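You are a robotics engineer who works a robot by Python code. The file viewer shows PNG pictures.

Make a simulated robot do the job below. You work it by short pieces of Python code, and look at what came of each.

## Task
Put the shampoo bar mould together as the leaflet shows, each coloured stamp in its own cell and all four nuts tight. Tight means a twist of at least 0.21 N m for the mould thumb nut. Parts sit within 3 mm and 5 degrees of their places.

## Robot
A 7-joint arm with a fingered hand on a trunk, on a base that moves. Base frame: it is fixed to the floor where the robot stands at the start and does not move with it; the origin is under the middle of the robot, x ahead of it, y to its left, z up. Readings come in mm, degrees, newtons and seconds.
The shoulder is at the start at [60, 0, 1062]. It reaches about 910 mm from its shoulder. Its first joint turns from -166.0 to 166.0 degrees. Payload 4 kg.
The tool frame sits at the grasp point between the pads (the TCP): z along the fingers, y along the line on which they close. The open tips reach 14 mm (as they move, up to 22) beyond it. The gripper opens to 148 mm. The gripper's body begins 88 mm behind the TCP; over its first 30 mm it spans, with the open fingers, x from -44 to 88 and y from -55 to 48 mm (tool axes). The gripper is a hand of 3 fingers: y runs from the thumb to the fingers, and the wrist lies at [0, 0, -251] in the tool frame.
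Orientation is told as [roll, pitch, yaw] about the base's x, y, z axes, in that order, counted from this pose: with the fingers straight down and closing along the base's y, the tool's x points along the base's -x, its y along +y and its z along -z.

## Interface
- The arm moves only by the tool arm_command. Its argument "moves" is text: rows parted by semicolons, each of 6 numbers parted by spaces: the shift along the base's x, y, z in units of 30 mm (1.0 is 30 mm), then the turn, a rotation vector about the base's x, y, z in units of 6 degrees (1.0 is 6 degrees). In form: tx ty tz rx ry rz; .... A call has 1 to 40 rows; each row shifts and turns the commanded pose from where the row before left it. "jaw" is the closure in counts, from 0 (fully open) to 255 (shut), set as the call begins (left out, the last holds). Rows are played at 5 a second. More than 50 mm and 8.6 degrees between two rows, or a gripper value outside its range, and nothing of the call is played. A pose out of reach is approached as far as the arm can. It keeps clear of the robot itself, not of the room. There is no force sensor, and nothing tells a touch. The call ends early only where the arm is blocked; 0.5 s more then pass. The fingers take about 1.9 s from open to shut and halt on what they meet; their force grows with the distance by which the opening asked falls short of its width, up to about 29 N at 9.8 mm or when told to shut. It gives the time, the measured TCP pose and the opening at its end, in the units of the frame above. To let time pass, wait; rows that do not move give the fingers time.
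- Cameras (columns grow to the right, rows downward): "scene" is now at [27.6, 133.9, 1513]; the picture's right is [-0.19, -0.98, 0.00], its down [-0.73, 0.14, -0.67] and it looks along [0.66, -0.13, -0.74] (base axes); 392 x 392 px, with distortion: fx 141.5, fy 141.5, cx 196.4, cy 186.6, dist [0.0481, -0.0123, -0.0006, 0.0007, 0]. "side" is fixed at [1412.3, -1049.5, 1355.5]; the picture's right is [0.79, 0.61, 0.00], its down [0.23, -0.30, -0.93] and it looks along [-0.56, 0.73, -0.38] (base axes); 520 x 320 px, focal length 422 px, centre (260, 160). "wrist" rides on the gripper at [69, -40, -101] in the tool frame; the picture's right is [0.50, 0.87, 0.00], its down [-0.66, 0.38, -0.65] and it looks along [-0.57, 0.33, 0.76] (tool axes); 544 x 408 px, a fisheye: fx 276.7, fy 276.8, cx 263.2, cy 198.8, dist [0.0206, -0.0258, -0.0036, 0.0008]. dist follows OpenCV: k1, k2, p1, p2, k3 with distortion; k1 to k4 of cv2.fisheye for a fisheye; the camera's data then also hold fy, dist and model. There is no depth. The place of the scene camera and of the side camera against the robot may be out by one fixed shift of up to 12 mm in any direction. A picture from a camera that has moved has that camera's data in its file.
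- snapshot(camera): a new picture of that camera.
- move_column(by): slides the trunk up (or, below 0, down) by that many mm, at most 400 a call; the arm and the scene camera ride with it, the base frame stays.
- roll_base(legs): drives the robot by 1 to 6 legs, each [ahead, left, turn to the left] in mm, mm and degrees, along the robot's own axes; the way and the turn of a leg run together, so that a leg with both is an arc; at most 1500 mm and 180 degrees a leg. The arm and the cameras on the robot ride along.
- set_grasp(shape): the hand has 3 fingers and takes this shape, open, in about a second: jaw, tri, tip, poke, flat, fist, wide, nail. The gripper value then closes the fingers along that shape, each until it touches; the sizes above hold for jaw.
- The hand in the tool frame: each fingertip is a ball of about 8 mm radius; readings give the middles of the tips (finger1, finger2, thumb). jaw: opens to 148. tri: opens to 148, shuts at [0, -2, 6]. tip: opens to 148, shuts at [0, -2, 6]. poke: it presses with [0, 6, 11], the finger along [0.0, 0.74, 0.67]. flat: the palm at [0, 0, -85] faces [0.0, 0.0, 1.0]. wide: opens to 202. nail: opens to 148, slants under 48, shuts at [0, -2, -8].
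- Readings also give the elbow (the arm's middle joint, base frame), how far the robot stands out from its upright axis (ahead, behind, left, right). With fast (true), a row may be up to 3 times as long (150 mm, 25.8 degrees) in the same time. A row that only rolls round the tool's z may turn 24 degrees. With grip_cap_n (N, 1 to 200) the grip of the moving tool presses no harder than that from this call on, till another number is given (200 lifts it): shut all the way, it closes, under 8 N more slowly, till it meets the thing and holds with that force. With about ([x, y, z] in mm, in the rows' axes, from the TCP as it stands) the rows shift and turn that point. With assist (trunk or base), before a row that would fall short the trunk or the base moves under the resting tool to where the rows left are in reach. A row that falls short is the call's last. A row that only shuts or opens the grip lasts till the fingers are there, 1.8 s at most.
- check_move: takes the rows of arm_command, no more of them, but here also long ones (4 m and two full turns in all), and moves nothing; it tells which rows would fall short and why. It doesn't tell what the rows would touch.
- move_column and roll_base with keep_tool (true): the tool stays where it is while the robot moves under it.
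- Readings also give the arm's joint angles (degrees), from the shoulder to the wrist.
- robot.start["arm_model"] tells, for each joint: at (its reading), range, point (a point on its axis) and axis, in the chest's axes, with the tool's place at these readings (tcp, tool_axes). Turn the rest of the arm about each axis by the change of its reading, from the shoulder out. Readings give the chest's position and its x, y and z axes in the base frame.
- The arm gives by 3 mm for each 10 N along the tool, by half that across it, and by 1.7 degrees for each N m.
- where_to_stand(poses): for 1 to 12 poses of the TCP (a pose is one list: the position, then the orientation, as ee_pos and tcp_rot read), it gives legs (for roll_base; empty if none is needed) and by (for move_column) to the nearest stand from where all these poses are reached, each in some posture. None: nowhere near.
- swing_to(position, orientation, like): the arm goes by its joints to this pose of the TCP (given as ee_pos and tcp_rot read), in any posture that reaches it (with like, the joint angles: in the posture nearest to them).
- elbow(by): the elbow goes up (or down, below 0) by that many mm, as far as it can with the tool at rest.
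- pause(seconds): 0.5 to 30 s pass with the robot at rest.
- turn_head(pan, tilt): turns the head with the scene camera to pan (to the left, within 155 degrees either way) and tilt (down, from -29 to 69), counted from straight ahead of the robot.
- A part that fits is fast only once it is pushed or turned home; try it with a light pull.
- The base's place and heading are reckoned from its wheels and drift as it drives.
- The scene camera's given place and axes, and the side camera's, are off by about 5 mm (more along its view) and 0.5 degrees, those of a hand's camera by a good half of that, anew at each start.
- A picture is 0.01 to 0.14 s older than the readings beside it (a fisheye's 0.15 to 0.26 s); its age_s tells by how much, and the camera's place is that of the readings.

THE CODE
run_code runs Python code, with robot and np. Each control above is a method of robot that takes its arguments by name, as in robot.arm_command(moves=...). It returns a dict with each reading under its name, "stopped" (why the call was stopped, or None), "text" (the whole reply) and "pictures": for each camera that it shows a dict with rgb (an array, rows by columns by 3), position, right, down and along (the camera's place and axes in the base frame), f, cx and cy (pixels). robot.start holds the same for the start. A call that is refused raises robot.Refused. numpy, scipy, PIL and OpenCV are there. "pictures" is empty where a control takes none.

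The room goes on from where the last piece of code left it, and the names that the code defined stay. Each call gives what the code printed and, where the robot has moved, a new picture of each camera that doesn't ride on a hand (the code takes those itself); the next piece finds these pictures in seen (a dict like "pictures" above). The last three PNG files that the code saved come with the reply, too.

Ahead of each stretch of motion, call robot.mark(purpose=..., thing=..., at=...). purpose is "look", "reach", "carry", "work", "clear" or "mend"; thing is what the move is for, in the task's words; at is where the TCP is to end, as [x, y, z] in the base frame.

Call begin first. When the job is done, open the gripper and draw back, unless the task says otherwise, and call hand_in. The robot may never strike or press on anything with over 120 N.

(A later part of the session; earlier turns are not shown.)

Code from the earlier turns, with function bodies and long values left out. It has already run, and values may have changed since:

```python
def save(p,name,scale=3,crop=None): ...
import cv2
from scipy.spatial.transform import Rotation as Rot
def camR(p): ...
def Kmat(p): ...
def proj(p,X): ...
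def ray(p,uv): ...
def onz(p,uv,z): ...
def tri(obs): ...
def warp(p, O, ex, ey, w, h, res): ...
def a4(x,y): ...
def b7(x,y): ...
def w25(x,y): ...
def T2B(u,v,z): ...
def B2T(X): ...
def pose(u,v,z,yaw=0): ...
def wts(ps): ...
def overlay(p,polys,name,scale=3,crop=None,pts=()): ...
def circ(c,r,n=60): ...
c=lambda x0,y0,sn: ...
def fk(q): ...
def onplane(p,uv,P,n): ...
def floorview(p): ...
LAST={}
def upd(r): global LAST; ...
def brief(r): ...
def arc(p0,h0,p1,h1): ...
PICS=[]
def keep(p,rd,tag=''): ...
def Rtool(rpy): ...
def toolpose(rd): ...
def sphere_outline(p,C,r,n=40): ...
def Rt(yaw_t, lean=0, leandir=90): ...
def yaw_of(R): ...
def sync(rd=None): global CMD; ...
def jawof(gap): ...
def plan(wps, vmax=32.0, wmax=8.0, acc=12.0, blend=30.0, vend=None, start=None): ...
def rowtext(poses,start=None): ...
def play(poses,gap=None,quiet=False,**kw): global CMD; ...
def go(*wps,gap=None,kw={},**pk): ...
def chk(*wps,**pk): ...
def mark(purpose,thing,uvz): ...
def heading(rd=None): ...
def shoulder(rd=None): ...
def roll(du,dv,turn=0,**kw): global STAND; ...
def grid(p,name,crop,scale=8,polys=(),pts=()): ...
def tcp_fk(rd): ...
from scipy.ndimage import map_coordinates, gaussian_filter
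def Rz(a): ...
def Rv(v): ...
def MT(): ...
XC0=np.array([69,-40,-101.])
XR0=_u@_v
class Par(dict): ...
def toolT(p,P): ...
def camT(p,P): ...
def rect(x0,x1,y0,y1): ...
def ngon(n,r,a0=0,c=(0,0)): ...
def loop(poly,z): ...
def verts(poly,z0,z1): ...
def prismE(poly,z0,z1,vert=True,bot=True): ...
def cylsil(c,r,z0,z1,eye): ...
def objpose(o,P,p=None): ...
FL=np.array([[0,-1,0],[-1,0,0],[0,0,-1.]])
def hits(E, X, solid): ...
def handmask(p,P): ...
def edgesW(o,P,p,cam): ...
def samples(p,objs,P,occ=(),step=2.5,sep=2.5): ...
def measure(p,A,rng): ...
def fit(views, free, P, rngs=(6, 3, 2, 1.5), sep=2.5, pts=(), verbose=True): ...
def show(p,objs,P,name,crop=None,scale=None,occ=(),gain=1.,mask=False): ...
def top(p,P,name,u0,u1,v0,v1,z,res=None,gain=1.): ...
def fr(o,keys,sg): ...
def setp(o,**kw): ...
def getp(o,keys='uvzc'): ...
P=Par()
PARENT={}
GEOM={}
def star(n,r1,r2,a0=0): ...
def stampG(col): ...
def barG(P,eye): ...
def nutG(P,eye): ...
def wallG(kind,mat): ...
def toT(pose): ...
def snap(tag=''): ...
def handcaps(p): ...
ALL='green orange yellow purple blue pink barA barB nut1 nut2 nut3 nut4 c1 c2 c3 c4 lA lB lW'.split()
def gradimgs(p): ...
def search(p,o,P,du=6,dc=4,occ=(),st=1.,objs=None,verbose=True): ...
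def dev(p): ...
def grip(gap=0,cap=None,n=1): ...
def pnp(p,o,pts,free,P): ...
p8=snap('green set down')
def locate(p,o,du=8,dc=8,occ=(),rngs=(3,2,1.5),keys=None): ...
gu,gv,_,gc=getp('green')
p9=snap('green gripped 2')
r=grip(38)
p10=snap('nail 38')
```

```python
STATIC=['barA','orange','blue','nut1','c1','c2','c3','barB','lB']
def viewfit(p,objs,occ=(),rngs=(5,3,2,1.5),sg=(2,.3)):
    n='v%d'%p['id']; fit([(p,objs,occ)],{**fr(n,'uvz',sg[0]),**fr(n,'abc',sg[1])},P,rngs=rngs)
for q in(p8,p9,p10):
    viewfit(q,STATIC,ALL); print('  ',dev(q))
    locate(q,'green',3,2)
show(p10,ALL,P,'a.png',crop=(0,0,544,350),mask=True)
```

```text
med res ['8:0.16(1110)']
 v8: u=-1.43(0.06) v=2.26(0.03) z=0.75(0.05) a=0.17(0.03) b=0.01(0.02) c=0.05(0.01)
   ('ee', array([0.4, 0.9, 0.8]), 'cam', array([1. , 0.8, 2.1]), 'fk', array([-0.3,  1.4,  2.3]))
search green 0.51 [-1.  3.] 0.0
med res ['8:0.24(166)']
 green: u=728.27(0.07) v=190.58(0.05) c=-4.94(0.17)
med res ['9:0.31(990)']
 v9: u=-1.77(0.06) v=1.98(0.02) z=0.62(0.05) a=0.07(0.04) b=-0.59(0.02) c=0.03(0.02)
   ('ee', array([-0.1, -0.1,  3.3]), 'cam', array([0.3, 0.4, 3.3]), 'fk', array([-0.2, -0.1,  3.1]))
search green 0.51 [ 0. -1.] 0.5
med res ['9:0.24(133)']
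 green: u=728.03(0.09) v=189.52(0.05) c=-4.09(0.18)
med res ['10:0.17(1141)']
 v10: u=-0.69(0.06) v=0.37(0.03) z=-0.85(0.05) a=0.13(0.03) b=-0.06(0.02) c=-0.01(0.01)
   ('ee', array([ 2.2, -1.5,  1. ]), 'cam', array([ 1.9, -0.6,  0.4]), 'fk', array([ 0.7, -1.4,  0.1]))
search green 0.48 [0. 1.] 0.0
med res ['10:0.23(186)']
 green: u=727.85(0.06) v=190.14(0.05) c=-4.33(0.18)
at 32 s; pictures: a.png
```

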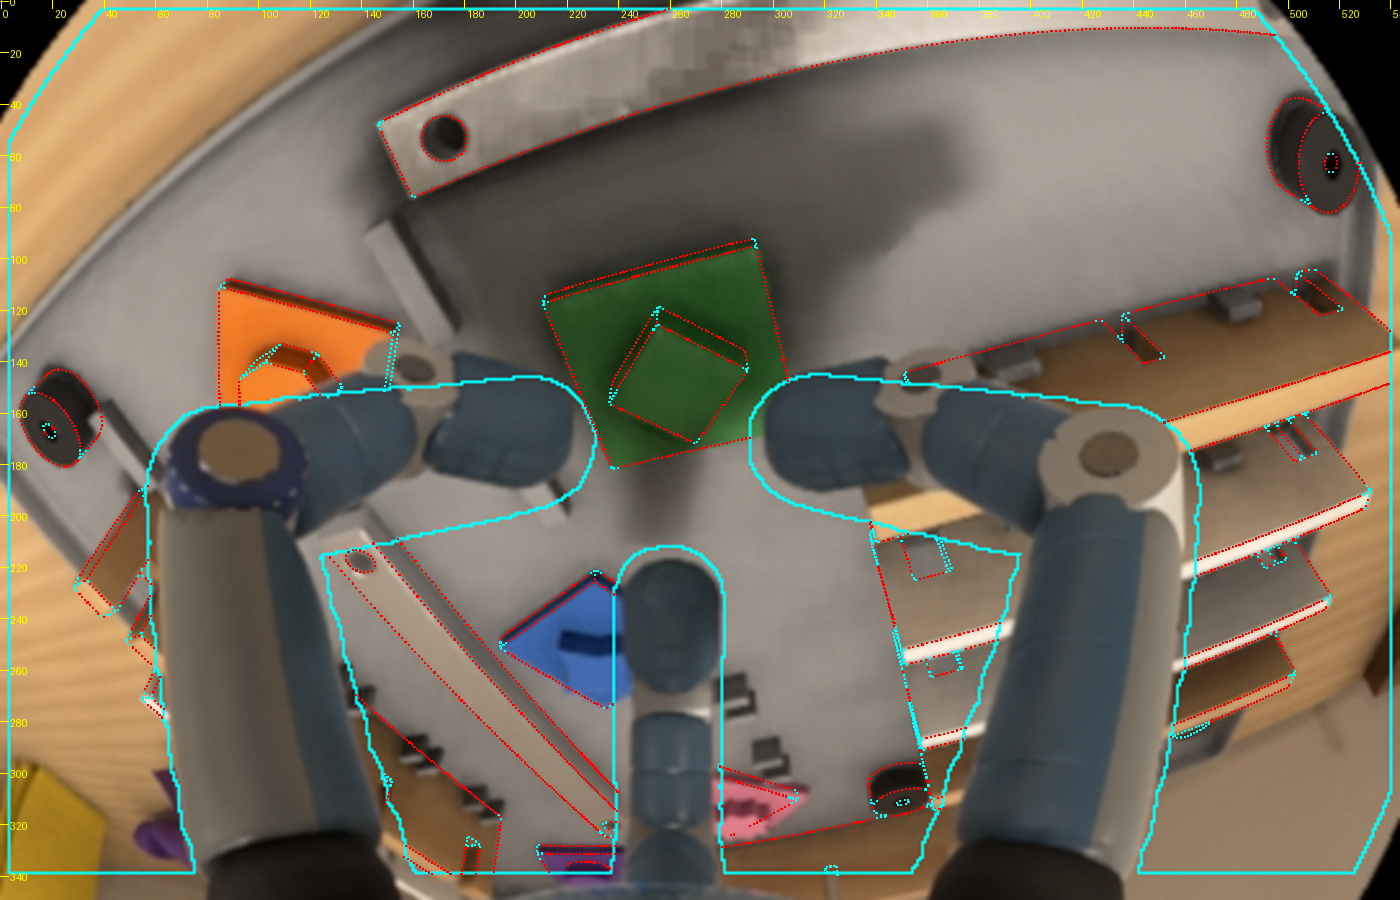

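```python
def est(rd,p=None):
    a=[np.array(rd['ee_pos'],float)]; f=tcp_fk(rd); a.append(f[0]); Rs=[toolpose(rd)[1],f[1]]
    if p is not None:
        R=camR(p)@XR0.T; u_,_,v_=np.linalg.svd(R); R=u_@v_; a.append(p['position']-R@XC0); Rs.append(R)
    return np.mean(a,0),Rot.from_matrix(Rs).mean().as_matrix()
def snap(tag=''):
    p=keep(robot.snapshot(camera='wrist')['pictures']['wrist'],LAST,tag); p['cmd']=CMD; p['id']=len(PICS)-1; p['cmdT']=toT(CMD); p['rdfull']={k:v for k,v in LAST.items() if k!='pictures'}
    p['T']=toT(est(LAST,p)); print('  pic',p['id'],tag,'track err',(p['T'][0]-p['cmdT'][0]).round(1),np.degrees(Rot.from_matrix(p['T'][1]@p['cmdT'][1].T).as_rotvec()).round(2)); return p
sh=np.array([1.8,-1.4,.8])
for o in ALL+['green0']: P[o+'.u']+=sh[0]; P[o+'.v']+=sh[1]
P['tray.z']+=sh[2]
for q in PICS[1:]: q['T']=(q['T'][0]+sh,q['T'][1])
def handcaps(p):
    out=[]
    for f in p['rd']['fingertips']:
        f=np.array(f); r=np.hypot(*f[:2]); e=np.array([f[0]/r,f[1]/r,0]); b=e*36+[0,0,-88]
        dj=(17,-3) if f[2]<-2 else (13,-10) if r<60 else (4,-15)
        d=np.array([r+dj[0]-36,f[2]+dj[1]+88]); L=np.linalg.norm(d); a=(L*L+55**2-33**2)/(2*L); h=np.sqrt(max(55**2-a*a,0))
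        k=d/L*a+np.array([d[1],-d[0]])/L*h; K=b+e*k[0]+[0,0,k[1]]; Dj=f+e*dj[0]+[0,0,dj[1]]
        out+=[(b,K,10.5),(K,Dj,10.5),(Dj,f+e*1+[0,0,1],10.5)]
    return out
gu,gv,_,gc=getp('green'); print(gu,gv,gc)
mark('mend','green stamp',(gu,gv,889.3))
r=go((gu-.4,gv-.4,905,-45+gc),(gu-.4,gv-.4,889.3,-45+gc),vmax=14,acc=8,vend=3.5,blend=8); print(r['fingertips'])
p11=snap('nail down')
r=grip(0,5,n=2)
robot.pause(seconds=.5)
p12=snap('nail gripped'); save(p11,'a.png',5,(160,80,370,270));save(p12,'b.png',5,(160,80,370,270))
```

```text
729.6462319758378 188.7405848615565 -4.329260394144608
t 33.0 cmd [729.2 188.3 889.3] yaw -49.3 err [ 0.5 -0.1  1.7] [ 0.13 -0.15 -0.17] gap 37.6 q [36.7, 45.5, -26.8, 100.3, 29.3, 41.1, -103.6]  
[[23.5, 14.4, -8.7], [-23.2, 13.1, -7.5], [-0.4, -26.2, -8.5]]
  pic 11 nail down track err [-0.2  0.2  1.1] [ 0.11 -0.12 -0.15]
t 34.4 cmd [729.2 188.3 889.3] yaw -49.3 err [ 0.4 -0.1  1.8] [ 0.13 -0.15 -0.17] gap 24.3 q [36.7, 45.5, -26.8, 100.3, 29.2, 41.1, -103.6]  
   tips [[17.2, 9.0, -7.7], [-17.4, 9.8, -7.8], [-0.2, -19.7, -8.9]]
  pic 12 nail gripped track err [-0.2  0.   1.1] [ 0.09 -0.12 -0.12]
at 35 s; pictures: scene, side, a.png, b.png
```

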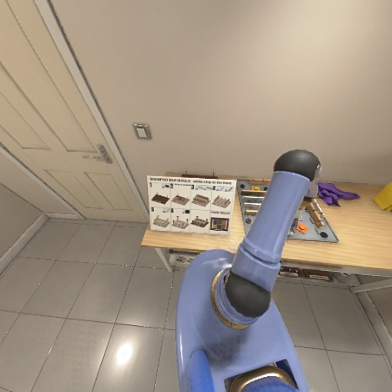

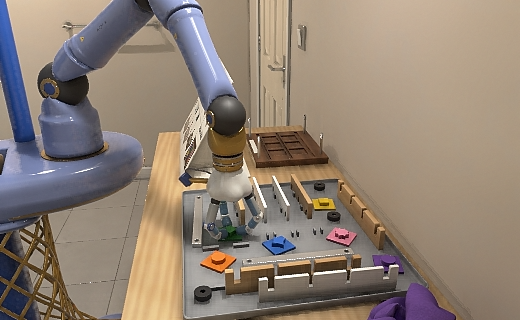

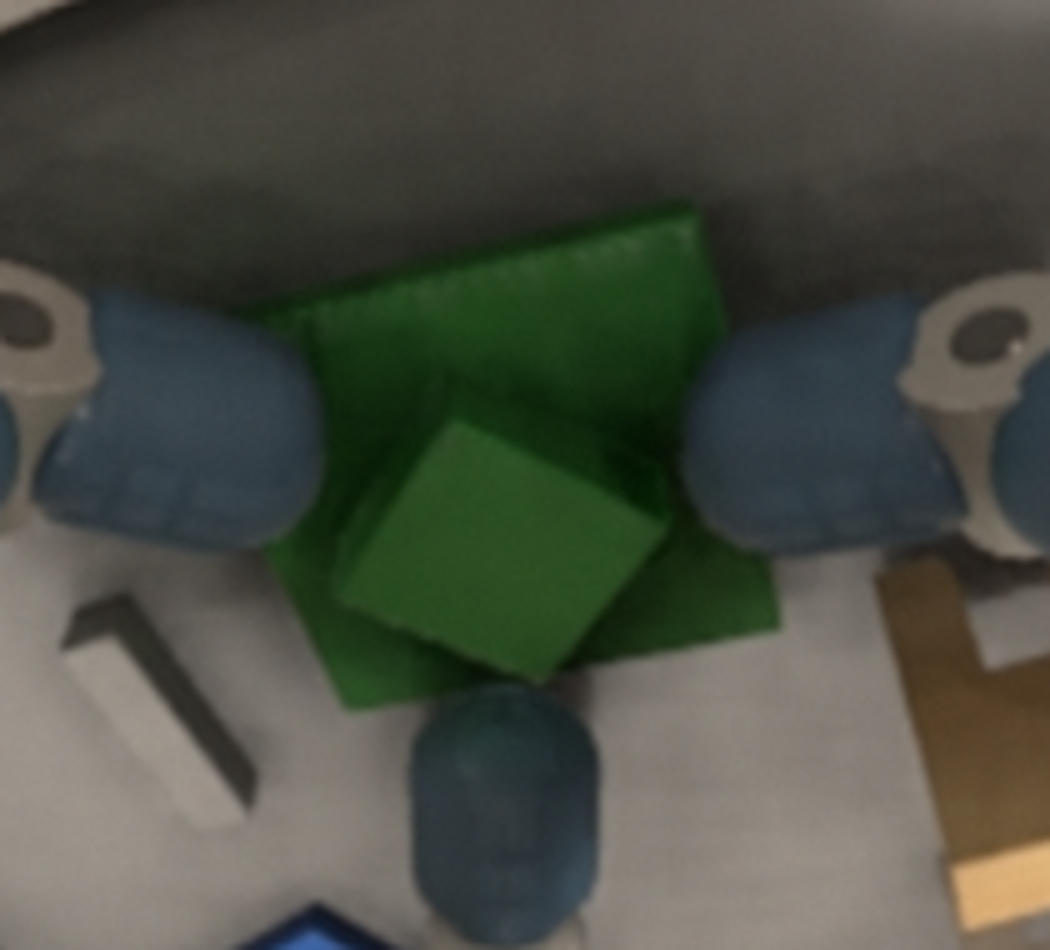

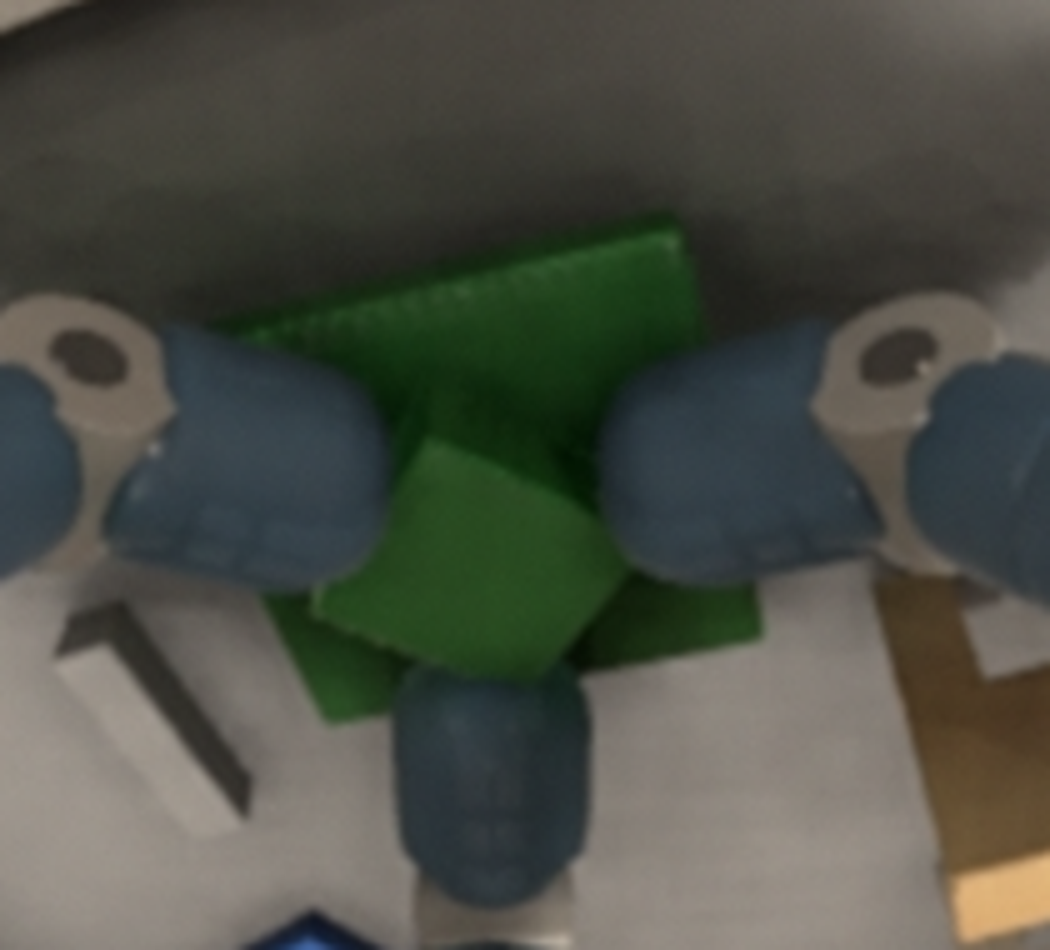

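```python
mark('carry','green stamp',(257,432,925))
r=go((gu-.4,gv-.4,945,-45+gc),vmax=9,acc=5); print(r['fingertips'])
p13=snap('green lifted 2')
p13b=robot.snapshot(camera='wrist')['pictures']['wrist']
print(np.abs(p13['rgb'].astype(float)-p13b['rgb']).mean(),p13['age_s'],p13b['age_s'],cv2.phaseCorrelate(p13['rgb'][:120,:,1].astype(float),p13b['rgb'][:120,:,1].astype(float)))
setp('hg',u=0,v=0,z=-7.3,c=45,a=0,b=0); search(p13,'hg',P,4,4)
fit([(p13,['hg'],[])],{**fr('hg','uvc',3),**fr('hg','z',2),**fr('hg','ab',3)},P,rngs=(3,2,1.5))
show(p13,['hg'],P,'a.png',gain=1.4,mask=True)
```

```text
t 36.9 cmd [729.2 188.3 945. ] yaw -49.3 err [-0.6  0.   0.8] [ 0.2  -0.23 -0.17] gap 23.6 q [34.8, 39.4, -29.7, 99.7, 25.2, 47.5, -100.6]  
[[17.2, 9.0, -7.7], [-17.4, 9.8, -7.8], [0.3, -20.2, -8.2]]
  pic 13 green lifted 2 track err [ 0.4 -0.1  1.2] [ 0.13 -0.15 -0.2 ]
5.0322156742599 0.217 0.217 ((0.0014322144806442338, -0.003132658386753917), 1.006322004034093)
search hg 0.58 [2. 1.] -1.0
med res ['13:0.16(160)']
 hg: u=1.33(0.12) v=0.74(0.16) c=44.41(0.14) z=-5.74(0.26) a=-1.24(0.32) b=-0.70(0.24)
at 37 s; pictures: scene, side, a.png
```

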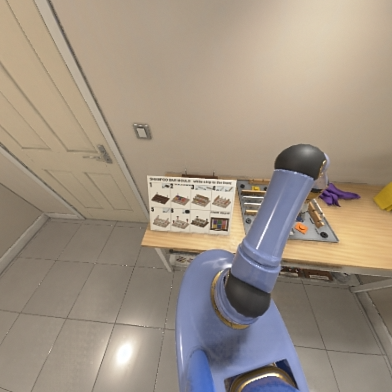

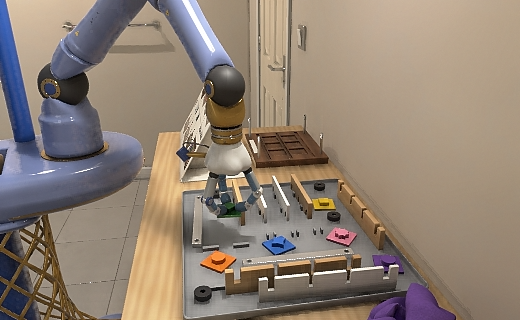

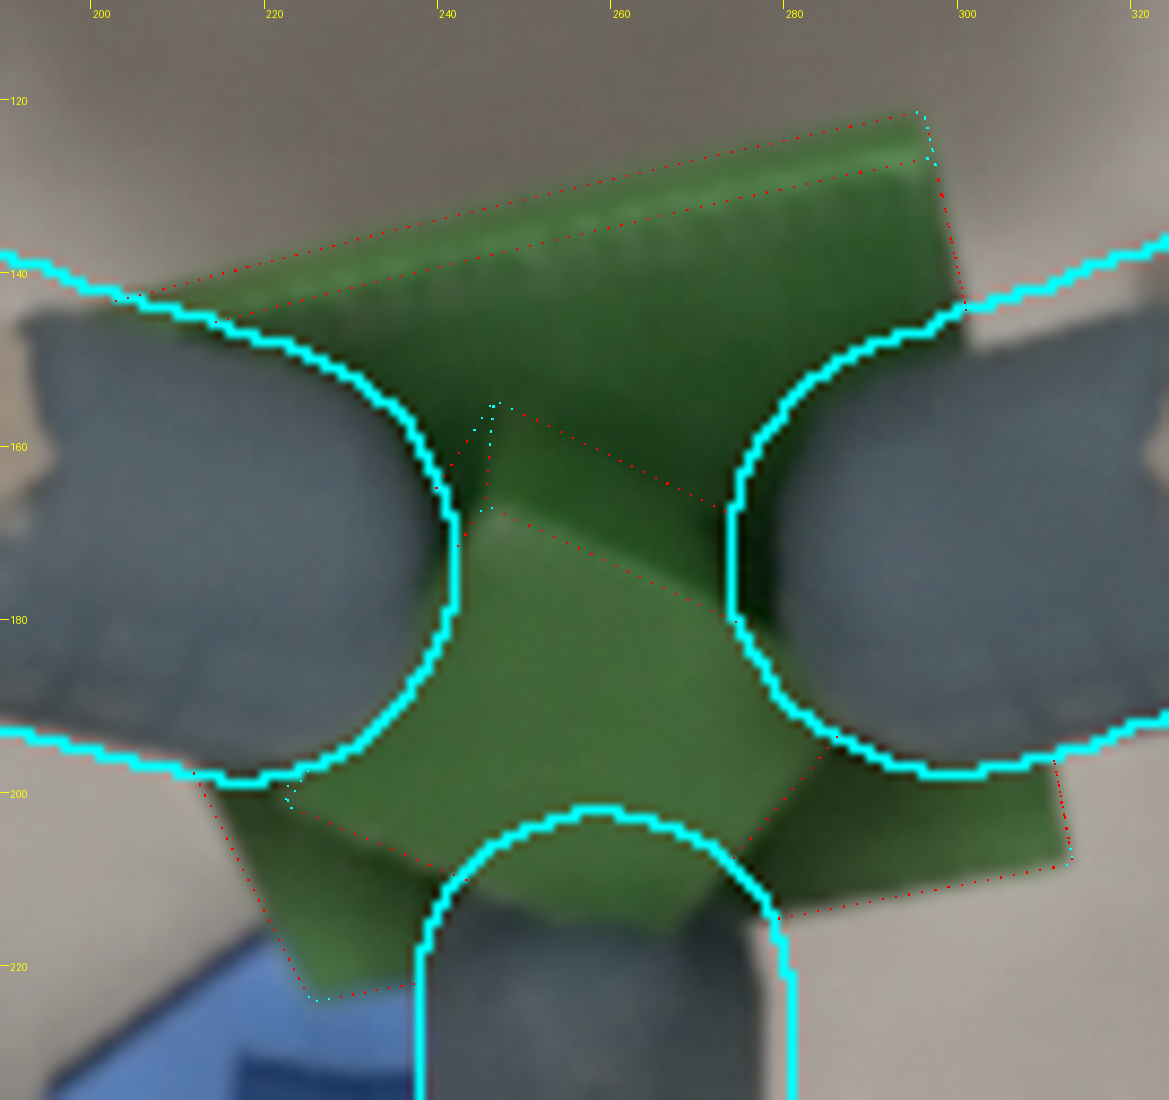

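```python
def snap(tag='',n=4):
    qs=[robot.snapshot(camera='wrist')['pictures']['wrist'] for _ in range(n+1)]
    q=dict(qs[-1]); ref=qs[-1]['rgb'].astype(float); good=[]
    for x in qs:
        a=x['rgb'].astype(float); a=a*ref.mean()/a.mean(); d=np.abs(gaussian_filter((a-ref).mean(2),1.2))
        if np.percentile(d,99.5)<6: good.append(a)
    q['rgb']=np.clip(np.mean(good,0)+.5,0,255).astype(np.uint8)
    p=keep(q,LAST,tag); p['cmd']=CMD; p['id']=len(PICS)-1; p['cmdT']=toT(CMD); p['rdfull']={k:v for k,v in LAST.items() if k!='pictures'}
    p['T']=toT(est(LAST,p)); print('  pic',p['id'],tag,'n',len(good),'track err',(p['T'][0]-p['cmdT'][0]).round(1),np.degrees(Rot.from_matrix(p['T'][1]@p['cmdT'][1].T).as_rotvec()).round(2)); return p
def segdist(a,b,c_,d):
    t=np.linspace(0,1,60)[:,None]; A=a+t*(b-a); B_=c_+t*(d-c_); return np.linalg.norm(A[:,None]-B_[None],axis=2).min()
LT=(np.array([30,226,1147.]),np.array([443,229,1147.]))
def armclear(rd=None):
    rd=rd or LAST; pts=B2T(tcp_fk(rd)[2]); S_,E,W=pts[1],pts[3],pts[5]
    print('   elbow',E.round(),'axis distance to leaflet top: upper %.0f fore %.0f hand %.0f'%(segdist(S_,E,*LT),segdist(E,W,*LT),segdist(W,B2T(rd['ee_pos']),*LT)))
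wp=[(700,260,985,-47),(560,405,985,-45),(400,420,975,-45),(257,425,955,-45)]
print(chk(*wp,blend=60))
r=go(*wp,blend=60,vend=7); armclear()
p14=snap('over mould'); save(p14,'a.png',2.5); top(p14,P,'b.png',110,410,270,550,899,gain=1.4)
```

```text
every row is in reach
fingertips at the last pose, as now bent (base frame): [[698.0, 25.0, 964.0], [732.0, 26.0, 964.0], [716.0, -4.0, 964.0]]
t 41.7 cmd [257. 425. 955.] yaw -45.0 err [-0.9 -0.8 -1. ] [ 0.    0.14 -0.3 ] gap 23.5 q [-10.3, 61.2, -26.2, 53.4, 24.5, 69.8, -40.7]  
   elbow [ 293.  110. 1285.] axis distance to leaflet top: upper 181 fore 104 hand 196
  pic 14 over mould n 5 track err [-1.3 -0.9 -1.3] [ 0.    0.15 -0.29]
at 42 s; pictures: scene, side, a.png, b.png
```

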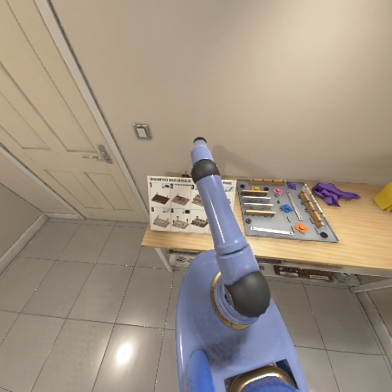

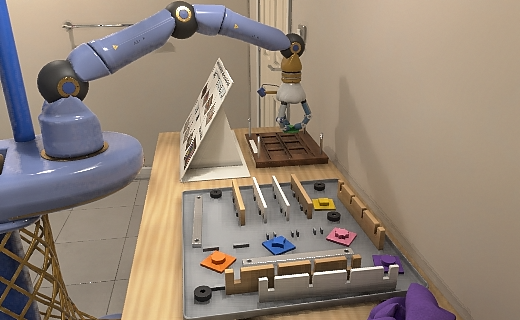

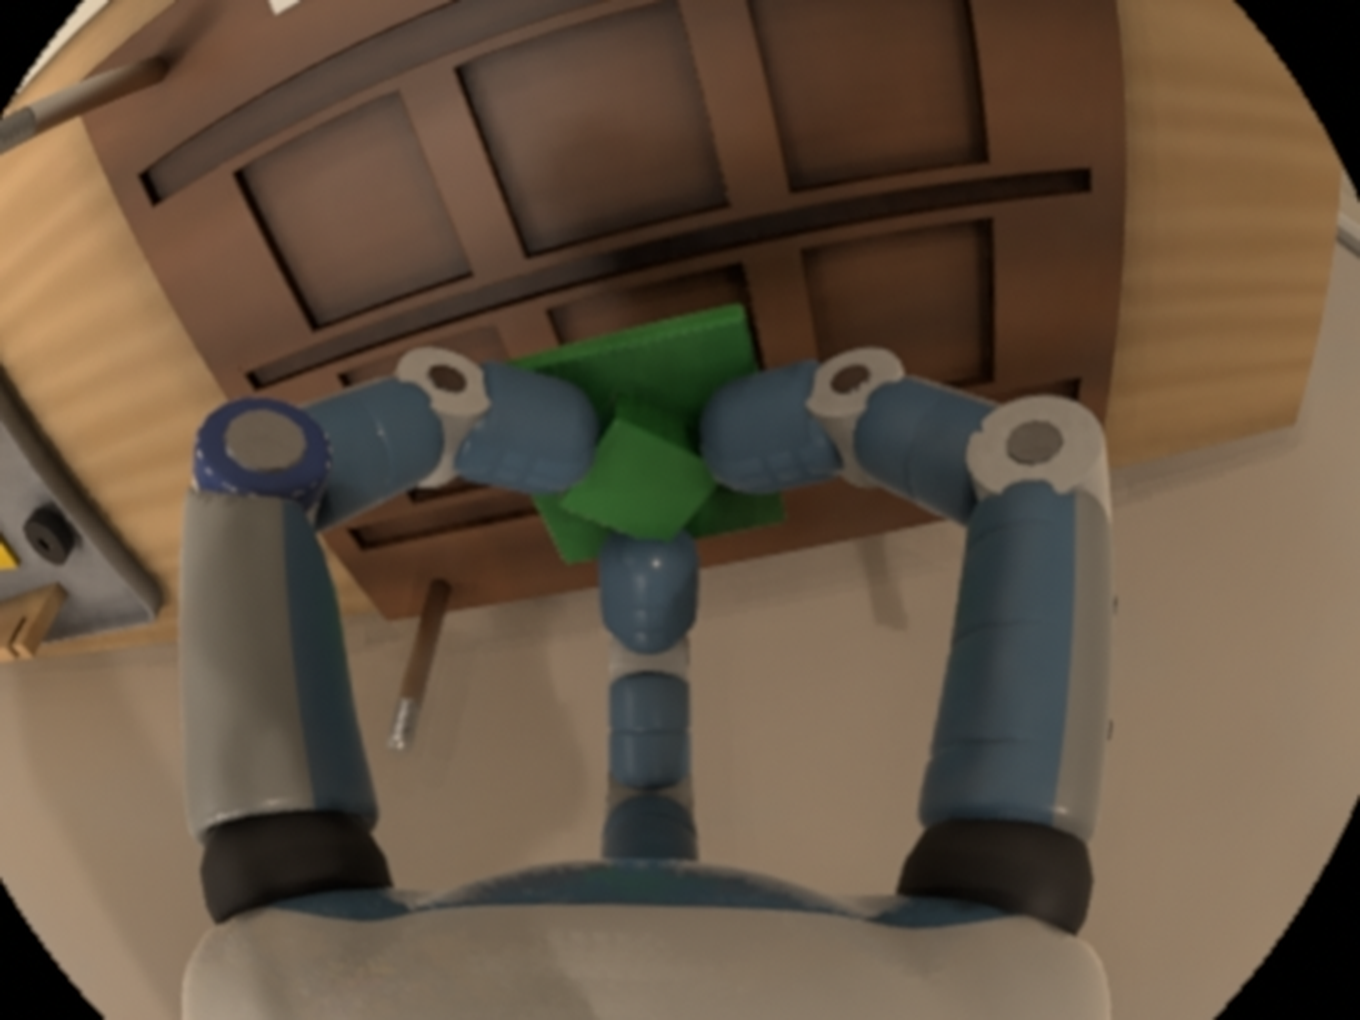

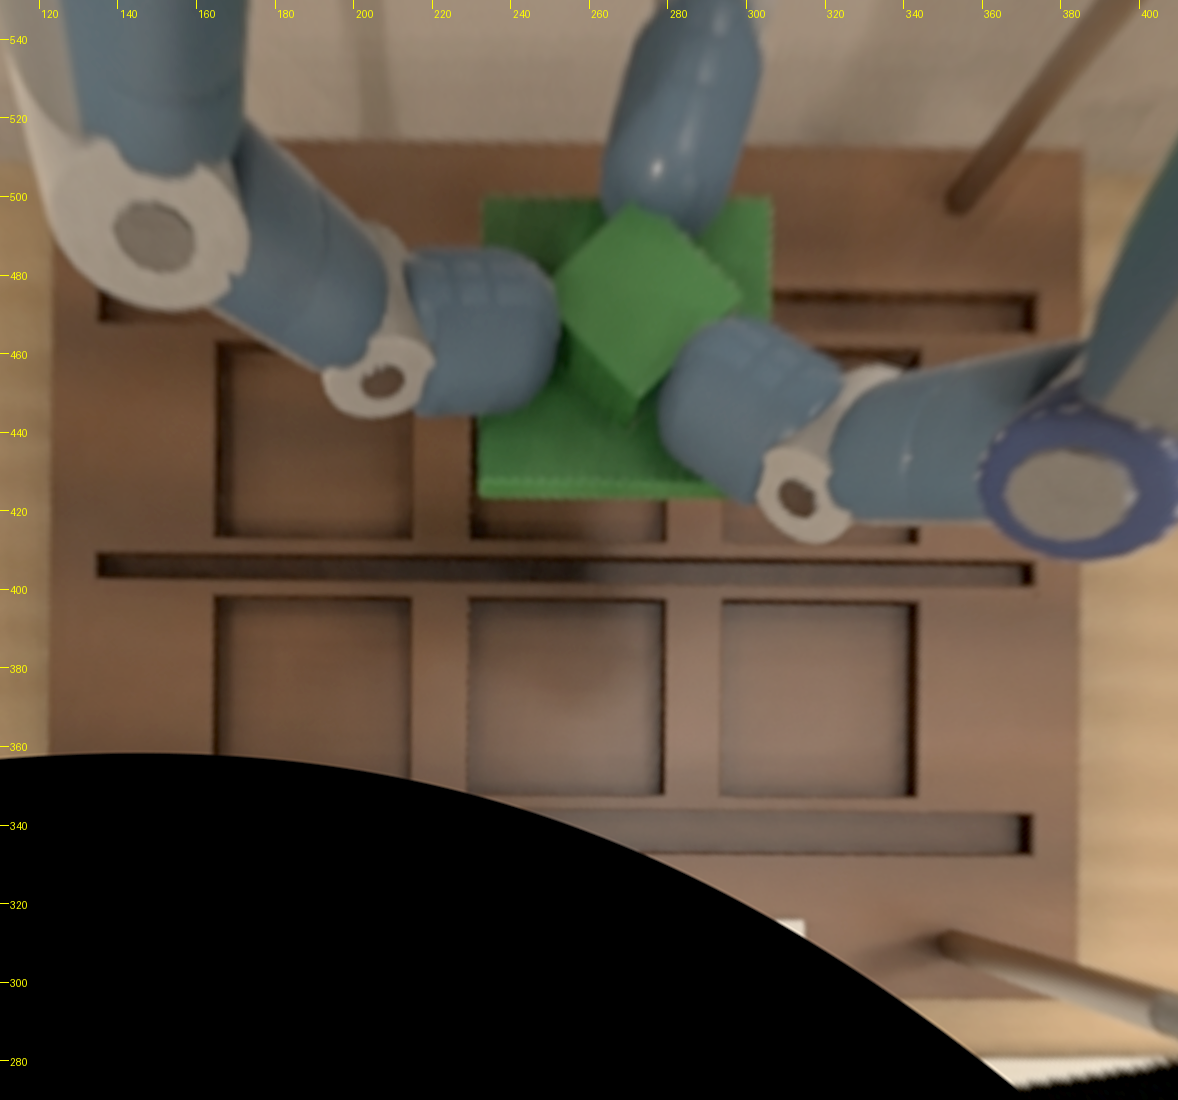

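```python
def baseG(P,eye):
    L,W,T=P['mb.l']/2,P['mb.w']/2,P['mb.t']; pw=P['mb.pw']/2; px,py=P['mb.px'],P['mb.py']; gl=P['mb.gl']/2; gy=P['mb.gy']; gn,gw=P['mb.gn']/2,P['mb.gw']/2; pd,gd=P['mb.pd'],P['mb.gd']
    E=[prismE(rect(-L,L,-W,W),-T,0)]
    for i in(-1,0,1):
        for j in(-1,1): q=rect(i*px-pw,i*px+pw,j*py-pw,j*py+pw); E+=[loop(q,0),loop(q,-pd)]
    for y,h_ in((-gy,gw),(0,gn),(gy,gw)): q=rect(-gl,gl,y-h_,y+h_); E+=[loop(q,0),loop(q,-gd)]
    S=[(rect(-L,-gl,-W,W),-T,0),(rect(gl,L,-W,W),-T,0)]
    for a,b in((gn,py-pw),(py+pw,gy-gw),(gy+gw,W)): S+=[(rect(-L,L,a,b),-T,0),(rect(-L,L,-b,-a),-T,0)]
    for a,b in((-L,-px-pw),(-px+pw,-pw),(pw,px-pw),(px+pw,L)): S+=[(rect(a,b,py-pw-1,py+pw+1),-T,0),(rect(a,b,-py-pw-1,-py+pw+1),-T,0)]
    return np.concatenate(E),S
def studG(P,eye):
    E=[];S=[]
    for i in(-1,1):
        for j in(-1,1):
            c_=(i*P['mb.sx'],j*P['mb.sy']); E+=[cylsil(c_,P['mb.sr'],0,P['mb.sh'],eye),loop(ngon(8,P['mb.sr'],0,c_),P['mb.sh']),loop(ngon(8,P['mb.sr'],0,c_),0)]; S.append((ngon(12,P['mb.sr']-.05,0,c_),0,P['mb.sh']))
    return np.concatenate(E),S
GEOM['base']=baseG; GEOM['studs']=studG; PARENT['studs']='base'
setp('mb',l=262,w=217,t=18,pw=50,px=64,py=32.3,gl=238,gy=66.5,gn=6.5,gw=10.7,pd=5,gd=5,sx=98.7,sy=94,sr=3,sh=68)
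setp('base',u=253.8,v=404.7,z=899,c=-.35)
fit([(p14,['hg'],[])],{**fr('hg','uvc',1),**fr('hg','z',.5),**fr('hg','ab',1)},P,rngs=(2,1.5))
fit([(p14,['base','studs'],['hg'])],{**fr('base','uvc',3),**fr('base','ab',.3),**fr('mb','l w pw px py gl gy gn gw sx sy sh',1),**fr('mb','pd gd sr',.5)},P,rngs=(2,1.5,1.2))
show(p14,['base','studs','hg'],P,'a.png',crop=(0,0,272,310),gain=1.5,scale=5); show(p14,['base','studs','hg'],P,'b.png',crop=(220,0,492,260),gain=1.5,scale=5)
```

```text
med res ['14:0.18(136)']
 hg: u=1.47(0.09) v=0.55(0.16) c=44.77(0.18) z=-5.24(0.21) a=-0.22(0.25) b=-1.58(0.25)
med res ['14:0.12(1337)']
 base: u=254.40(0.04) v=404.90(0.02) c=-0.50(0.02) a=-0.03(0.04) b=0.26(0.04)
 mb: l=262.74(0.11) w=217.68(0.19) pw=50.66(0.06) px=64.47(0.04) py=32.41(0.04) gl=239.13(0.28) gy=66.35(0.05) gn=7.12(0.06) gw=11.84(0.08) sx=98.35(0.20) sy=94.33(0.14) sh=67.88(0.34) pd=4.61(0.15) gd=4.79(0.13) sr=3.81(0.05)
at 42 s; pictures: a.png, b.png
```

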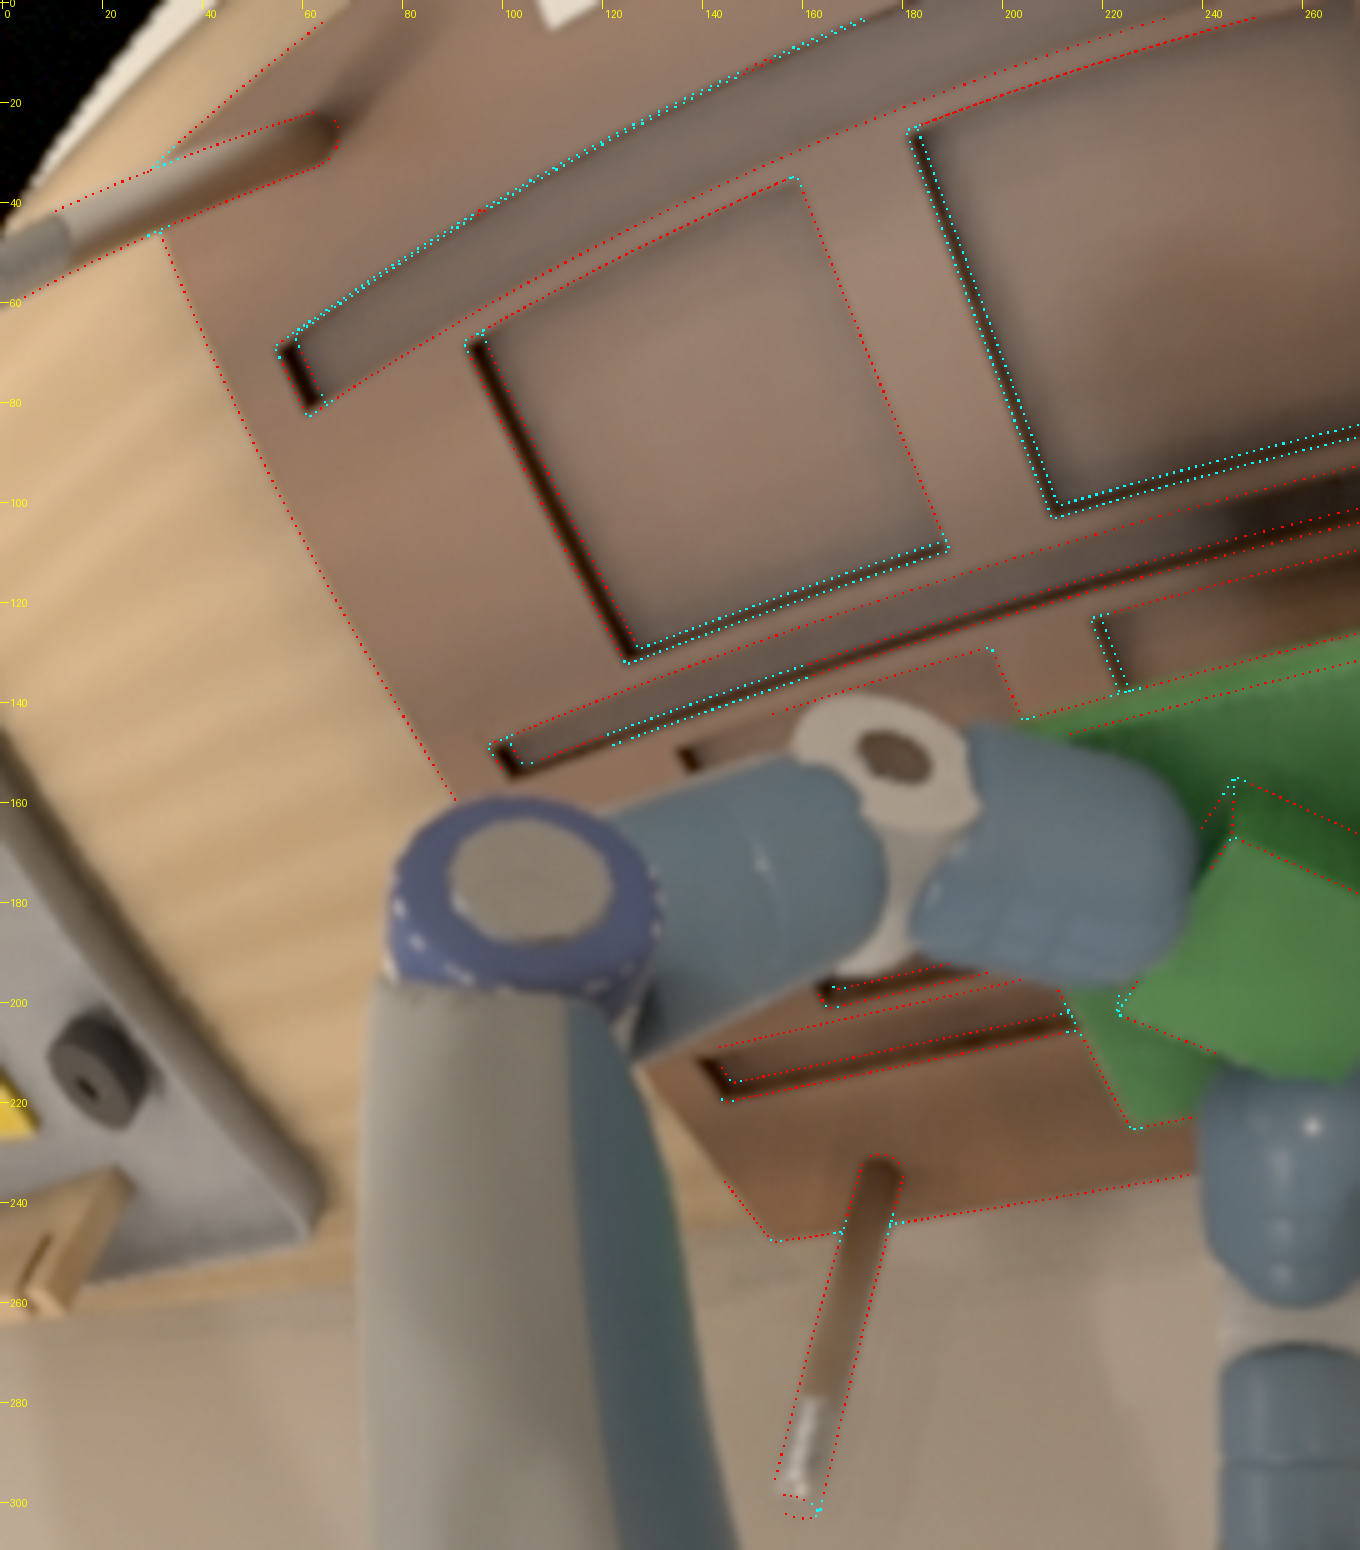

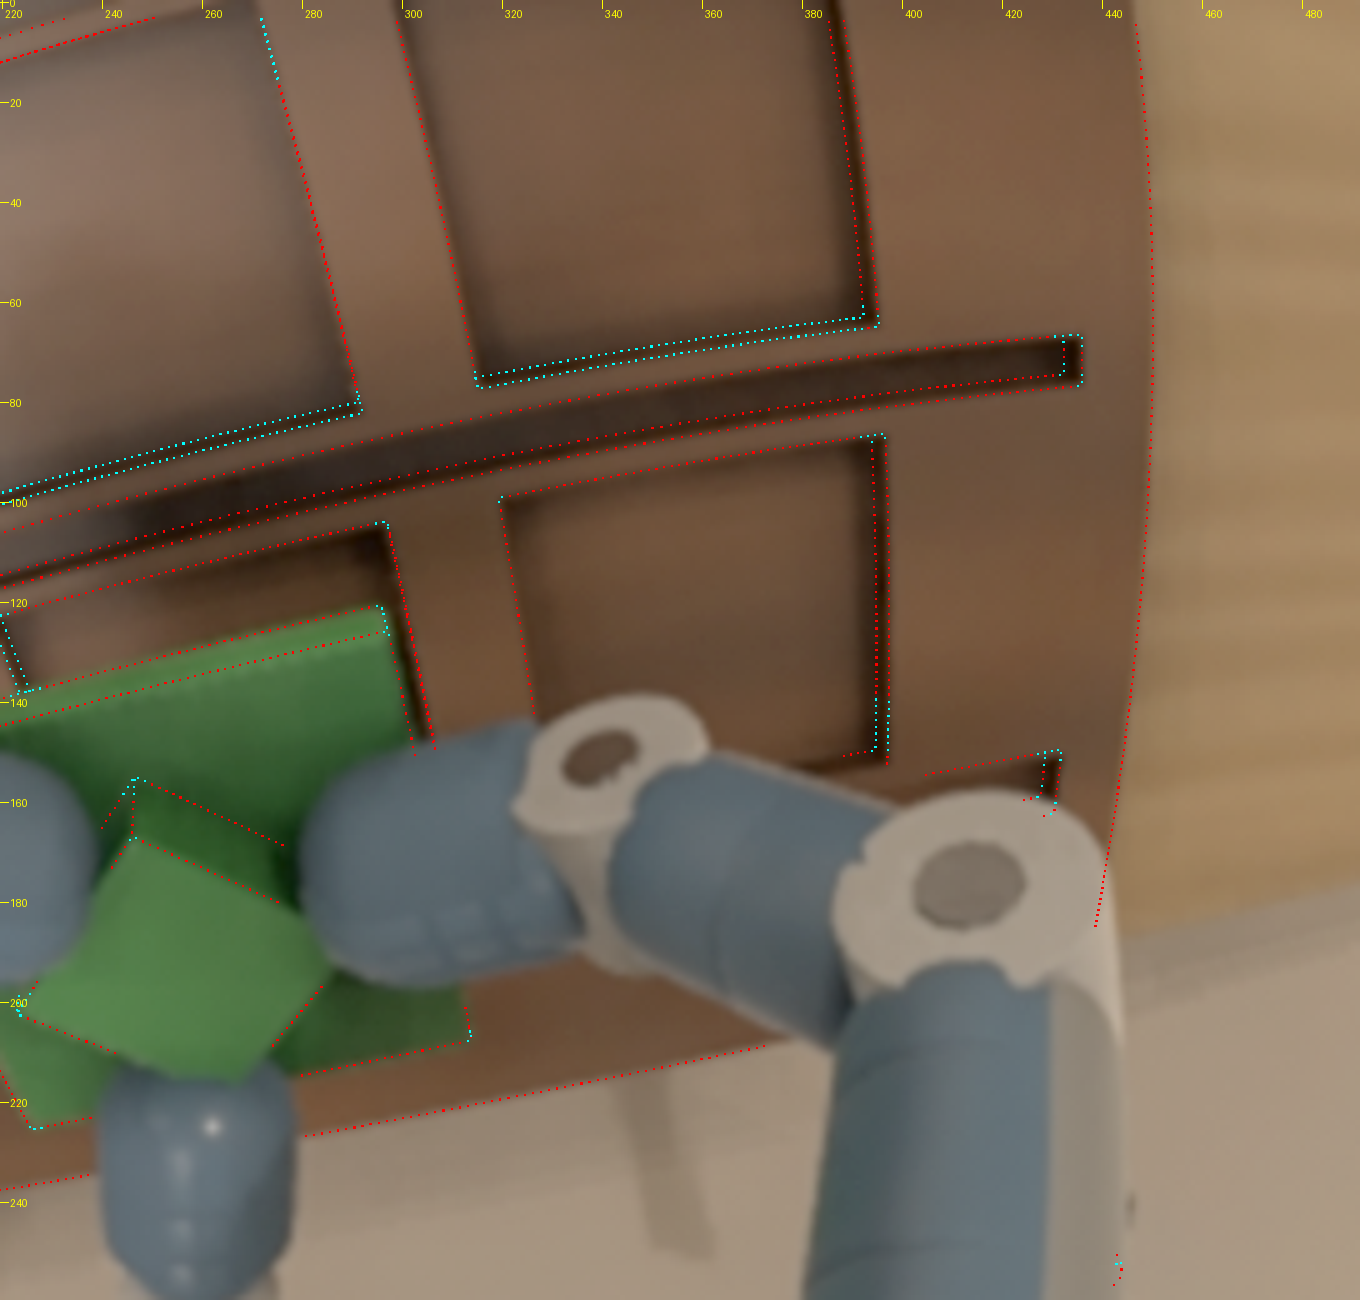

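```python
for q in (p11,p12):
    viewfit(q,STATIC,ALL)
    Q=Par(P); fit([(q,['green'],[])],{**fr('green','uvc',3),**fr('st','wte',1),'green.r':1},Q,rngs=(3,2,1.5))
    Q=Par(P); fit([(q,['green'],[])],{**fr('green','uvcz',3)},Q,rngs=(3,2,1.5))
for q in (p12,p13,p14):
    Q=Par(P); fit([(q,['hg'],[])],{**fr('hg','uvcz',3),**fr('hg','ab',2),**fr('st','te',1),'green.r':1},Q,rngs=(3,2,1.5))
```

```text
med res ['11:0.21(1031)']
 v11: u=0.22(0.05) v=0.02(0.02) z=1.71(0.04) a=-0.07(0.02) b=0.26(0.01) c=0.01(0.01)
med res ['11:0.19(200)']
 green: u=729.56(0.07) v=189.52(0.11) c=-4.73(0.15)
 st: w=49.44(0.14) t=4.36(0.17) e=10.03(0.13)
 green: r=16.36(0.07)
med res ['11:0.29(203)']
 green: u=729.09(0.07) v=188.34(0.12) c=-4.54(0.17) z=1.39(0.18)
med res ['12:0.20(1069)']
 v12: u=-0.26(0.05) v=0.21(0.02) z=0.50(0.03) a=-0.02(0.02) b=0.28(0.01) c=-0.01(0.01)
med res ['12:0.15(157)']
 green: u=731.38(0.09) v=189.48(0.13) c=-4.51(0.15)
 st: w=49.34(0.14) t=4.43(0.19) e=10.22(0.13)
 green: r=16.77(0.10)
med res ['12:0.31(153)']
 green: u=730.82(0.09) v=188.17(0.13) c=-4.53(0.17) z=1.46(0.22)
med res ['12:0.10(147)']
 hg: u=1.75(0.17) v=0.95(0.28) c=44.53(0.21) z=-5.38(0.53) a=0.22(0.44) b=-1.01(0.28)
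 st: t=4.27(0.20) e=10.06(0.23)
 green: r=16.25(0.13)
med res ['13:0.10(157)']
 hg: u=1.15(0.14) v=0.98(0.20) c=44.32(0.14) z=-6.45(0.40) a=-1.11(0.32) b=-0.75(0.25)
 st: t=5.38(0.16) e=8.78(0.19)
 green: r=16.62(0.12)
med res ['14:0.23(146)']
 hg: u=1.59(0.18) v=0.40(0.32) c=44.53(0.21) z=-5.62(0.58) a=-1.42(0.42) b=-2.45(0.27)
 st: t=5.94(0.20) e=8.35(0.21)
 green: r=16.35(0.11)
at 42 s; pictures: none, as the robot has not moved
```

```python
setp('st',w=49.2,t=4.4,e=10); setp('green',r=16.4); setp('hg',z=-7.5,a=0,b=0)
fit([(p14,['hg'],[])],{**fr('hg','uvc',1),**fr('hg','z',.3),**fr('hg','ab',.3)},P,rngs=(2,1.5))
def tool_for(h,tw,Rw):
    # tool pose (table frame) that puts held object h at (tw,Rw)
    Rh=Rv([P[h+'.a'],P[h+'.b'],0])@Rz(P[h+'.c']); th=getp(h,'uvz'); RH=Rw@Rh.T
    return tw-RH@th,RH@FL.T
def slot(x,y,z,c_=0):
    t,R=objpose('base',P); R=Rz(P['base.c']); return t+R@np.array([x,y,z]),R@Rz(c_)
def cmdfor(h,target,p,level=True):
    # commanded pose that brings held object h to target, given picture p's tracking error
    t,R=toolT(p,P); tw,Rw=target; to,Ro=objpose(h,P,p)
    dR=Rw@Ro.T
    if level: dR=Rz(np.degrees(np.arctan2(dR[1,0]-dR[0,1],dR[0,0]+dR[1,1])))
    tn=tw-dR@(to-t); c0,C0=p['cmdT']
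    return (*(c0+tn-t),MT().T@dR@C0)
def offs(h,target,p):
    to,Ro=objpose(h,P,p); d=to-target[0]; e=np.degrees(Rot.from_matrix(Ro@target[1].T).as_rotvec()); print('   offset',d.round(2),'rot',e.round(2)); return d,e
wp=cmdfor('hg',slot(0,P['mb.py'],3.5),p14); print(wp[:3],yaw_of(wp[3]))
r=go((wp[0],wp[1],925,wp[3]),wp,vmax=14,acc=8,vend=3,blend=8); armclear()
p15=snap('green hover')
n='v%d'%p15['id']
BD={**fr('mb','l w pw px py gl gy gn gw sx sy sh',.5),**fr('mb','pd gd sr',.5)}
viewfit(p15,['base','studs'],['hg'],sg=(1,.15))
fit([(p15,['hg'],[])],{**fr('hg','uvc',1),**fr('hg','z',.3),**fr('hg','ab',.3)},P,rngs=(2,1.5))
offs('hg',slot(0,P['mb.py'],0),p15)
show(p15,['base','studs','hg'],P,'a.png',crop=(0,0,544,340),gain=1.5); show(p15,['base','hg'],P,'b.png',crop=(180,100,340,240),gain=1.5)
```

```text
med res ['14:0.25(68)']
 hg: u=1.81(0.13) v=0.19(0.15) c=45.01(0.24) z=-7.38(0.27) a=0.18(0.28) b=-0.12(0.29)
(np.float64(254.61991452064052), np.float64(439.3588235803558), np.float64(911.1515387405318)) -45.22286331548846
t 43.5 cmd [254.6 439.4 911.2] yaw -45.2 err [ 0.2 -0.5 -0.4] [ 0.07  0.21 -0.08] gap 23.5 q [-8.1, 68.0, -25.0, 46.7, 24.9, 69.1, -39.9]  
   elbow [ 298.  127. 1246.] axis distance to leaflet top: upper 142 fore 70 hand 211
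  pic 15 green hover n 5 track err [0.6 0.4 0.5] [ 0.09  0.15 -0.08]
med res ['15:0.16(1681)']
 v15: u=-1.22(0.02) v=-0.59(0.02) z=-0.48(0.03) a=-0.05(0.02) b=0.10(0.02) c=0.03(0.01)
med res ['15:0.15(72)']
 hg: u=2.28(0.11) v=0.34(0.15) c=44.35(0.21) z=-7.06(0.26) a=0.43(0.27) b=-0.21(0.29)
   offset [1.1  0.48 5.14] rot [ 0.19 -0.2  -0.42]
at 44 s; pictures: scene, side, a.png, b.png
```

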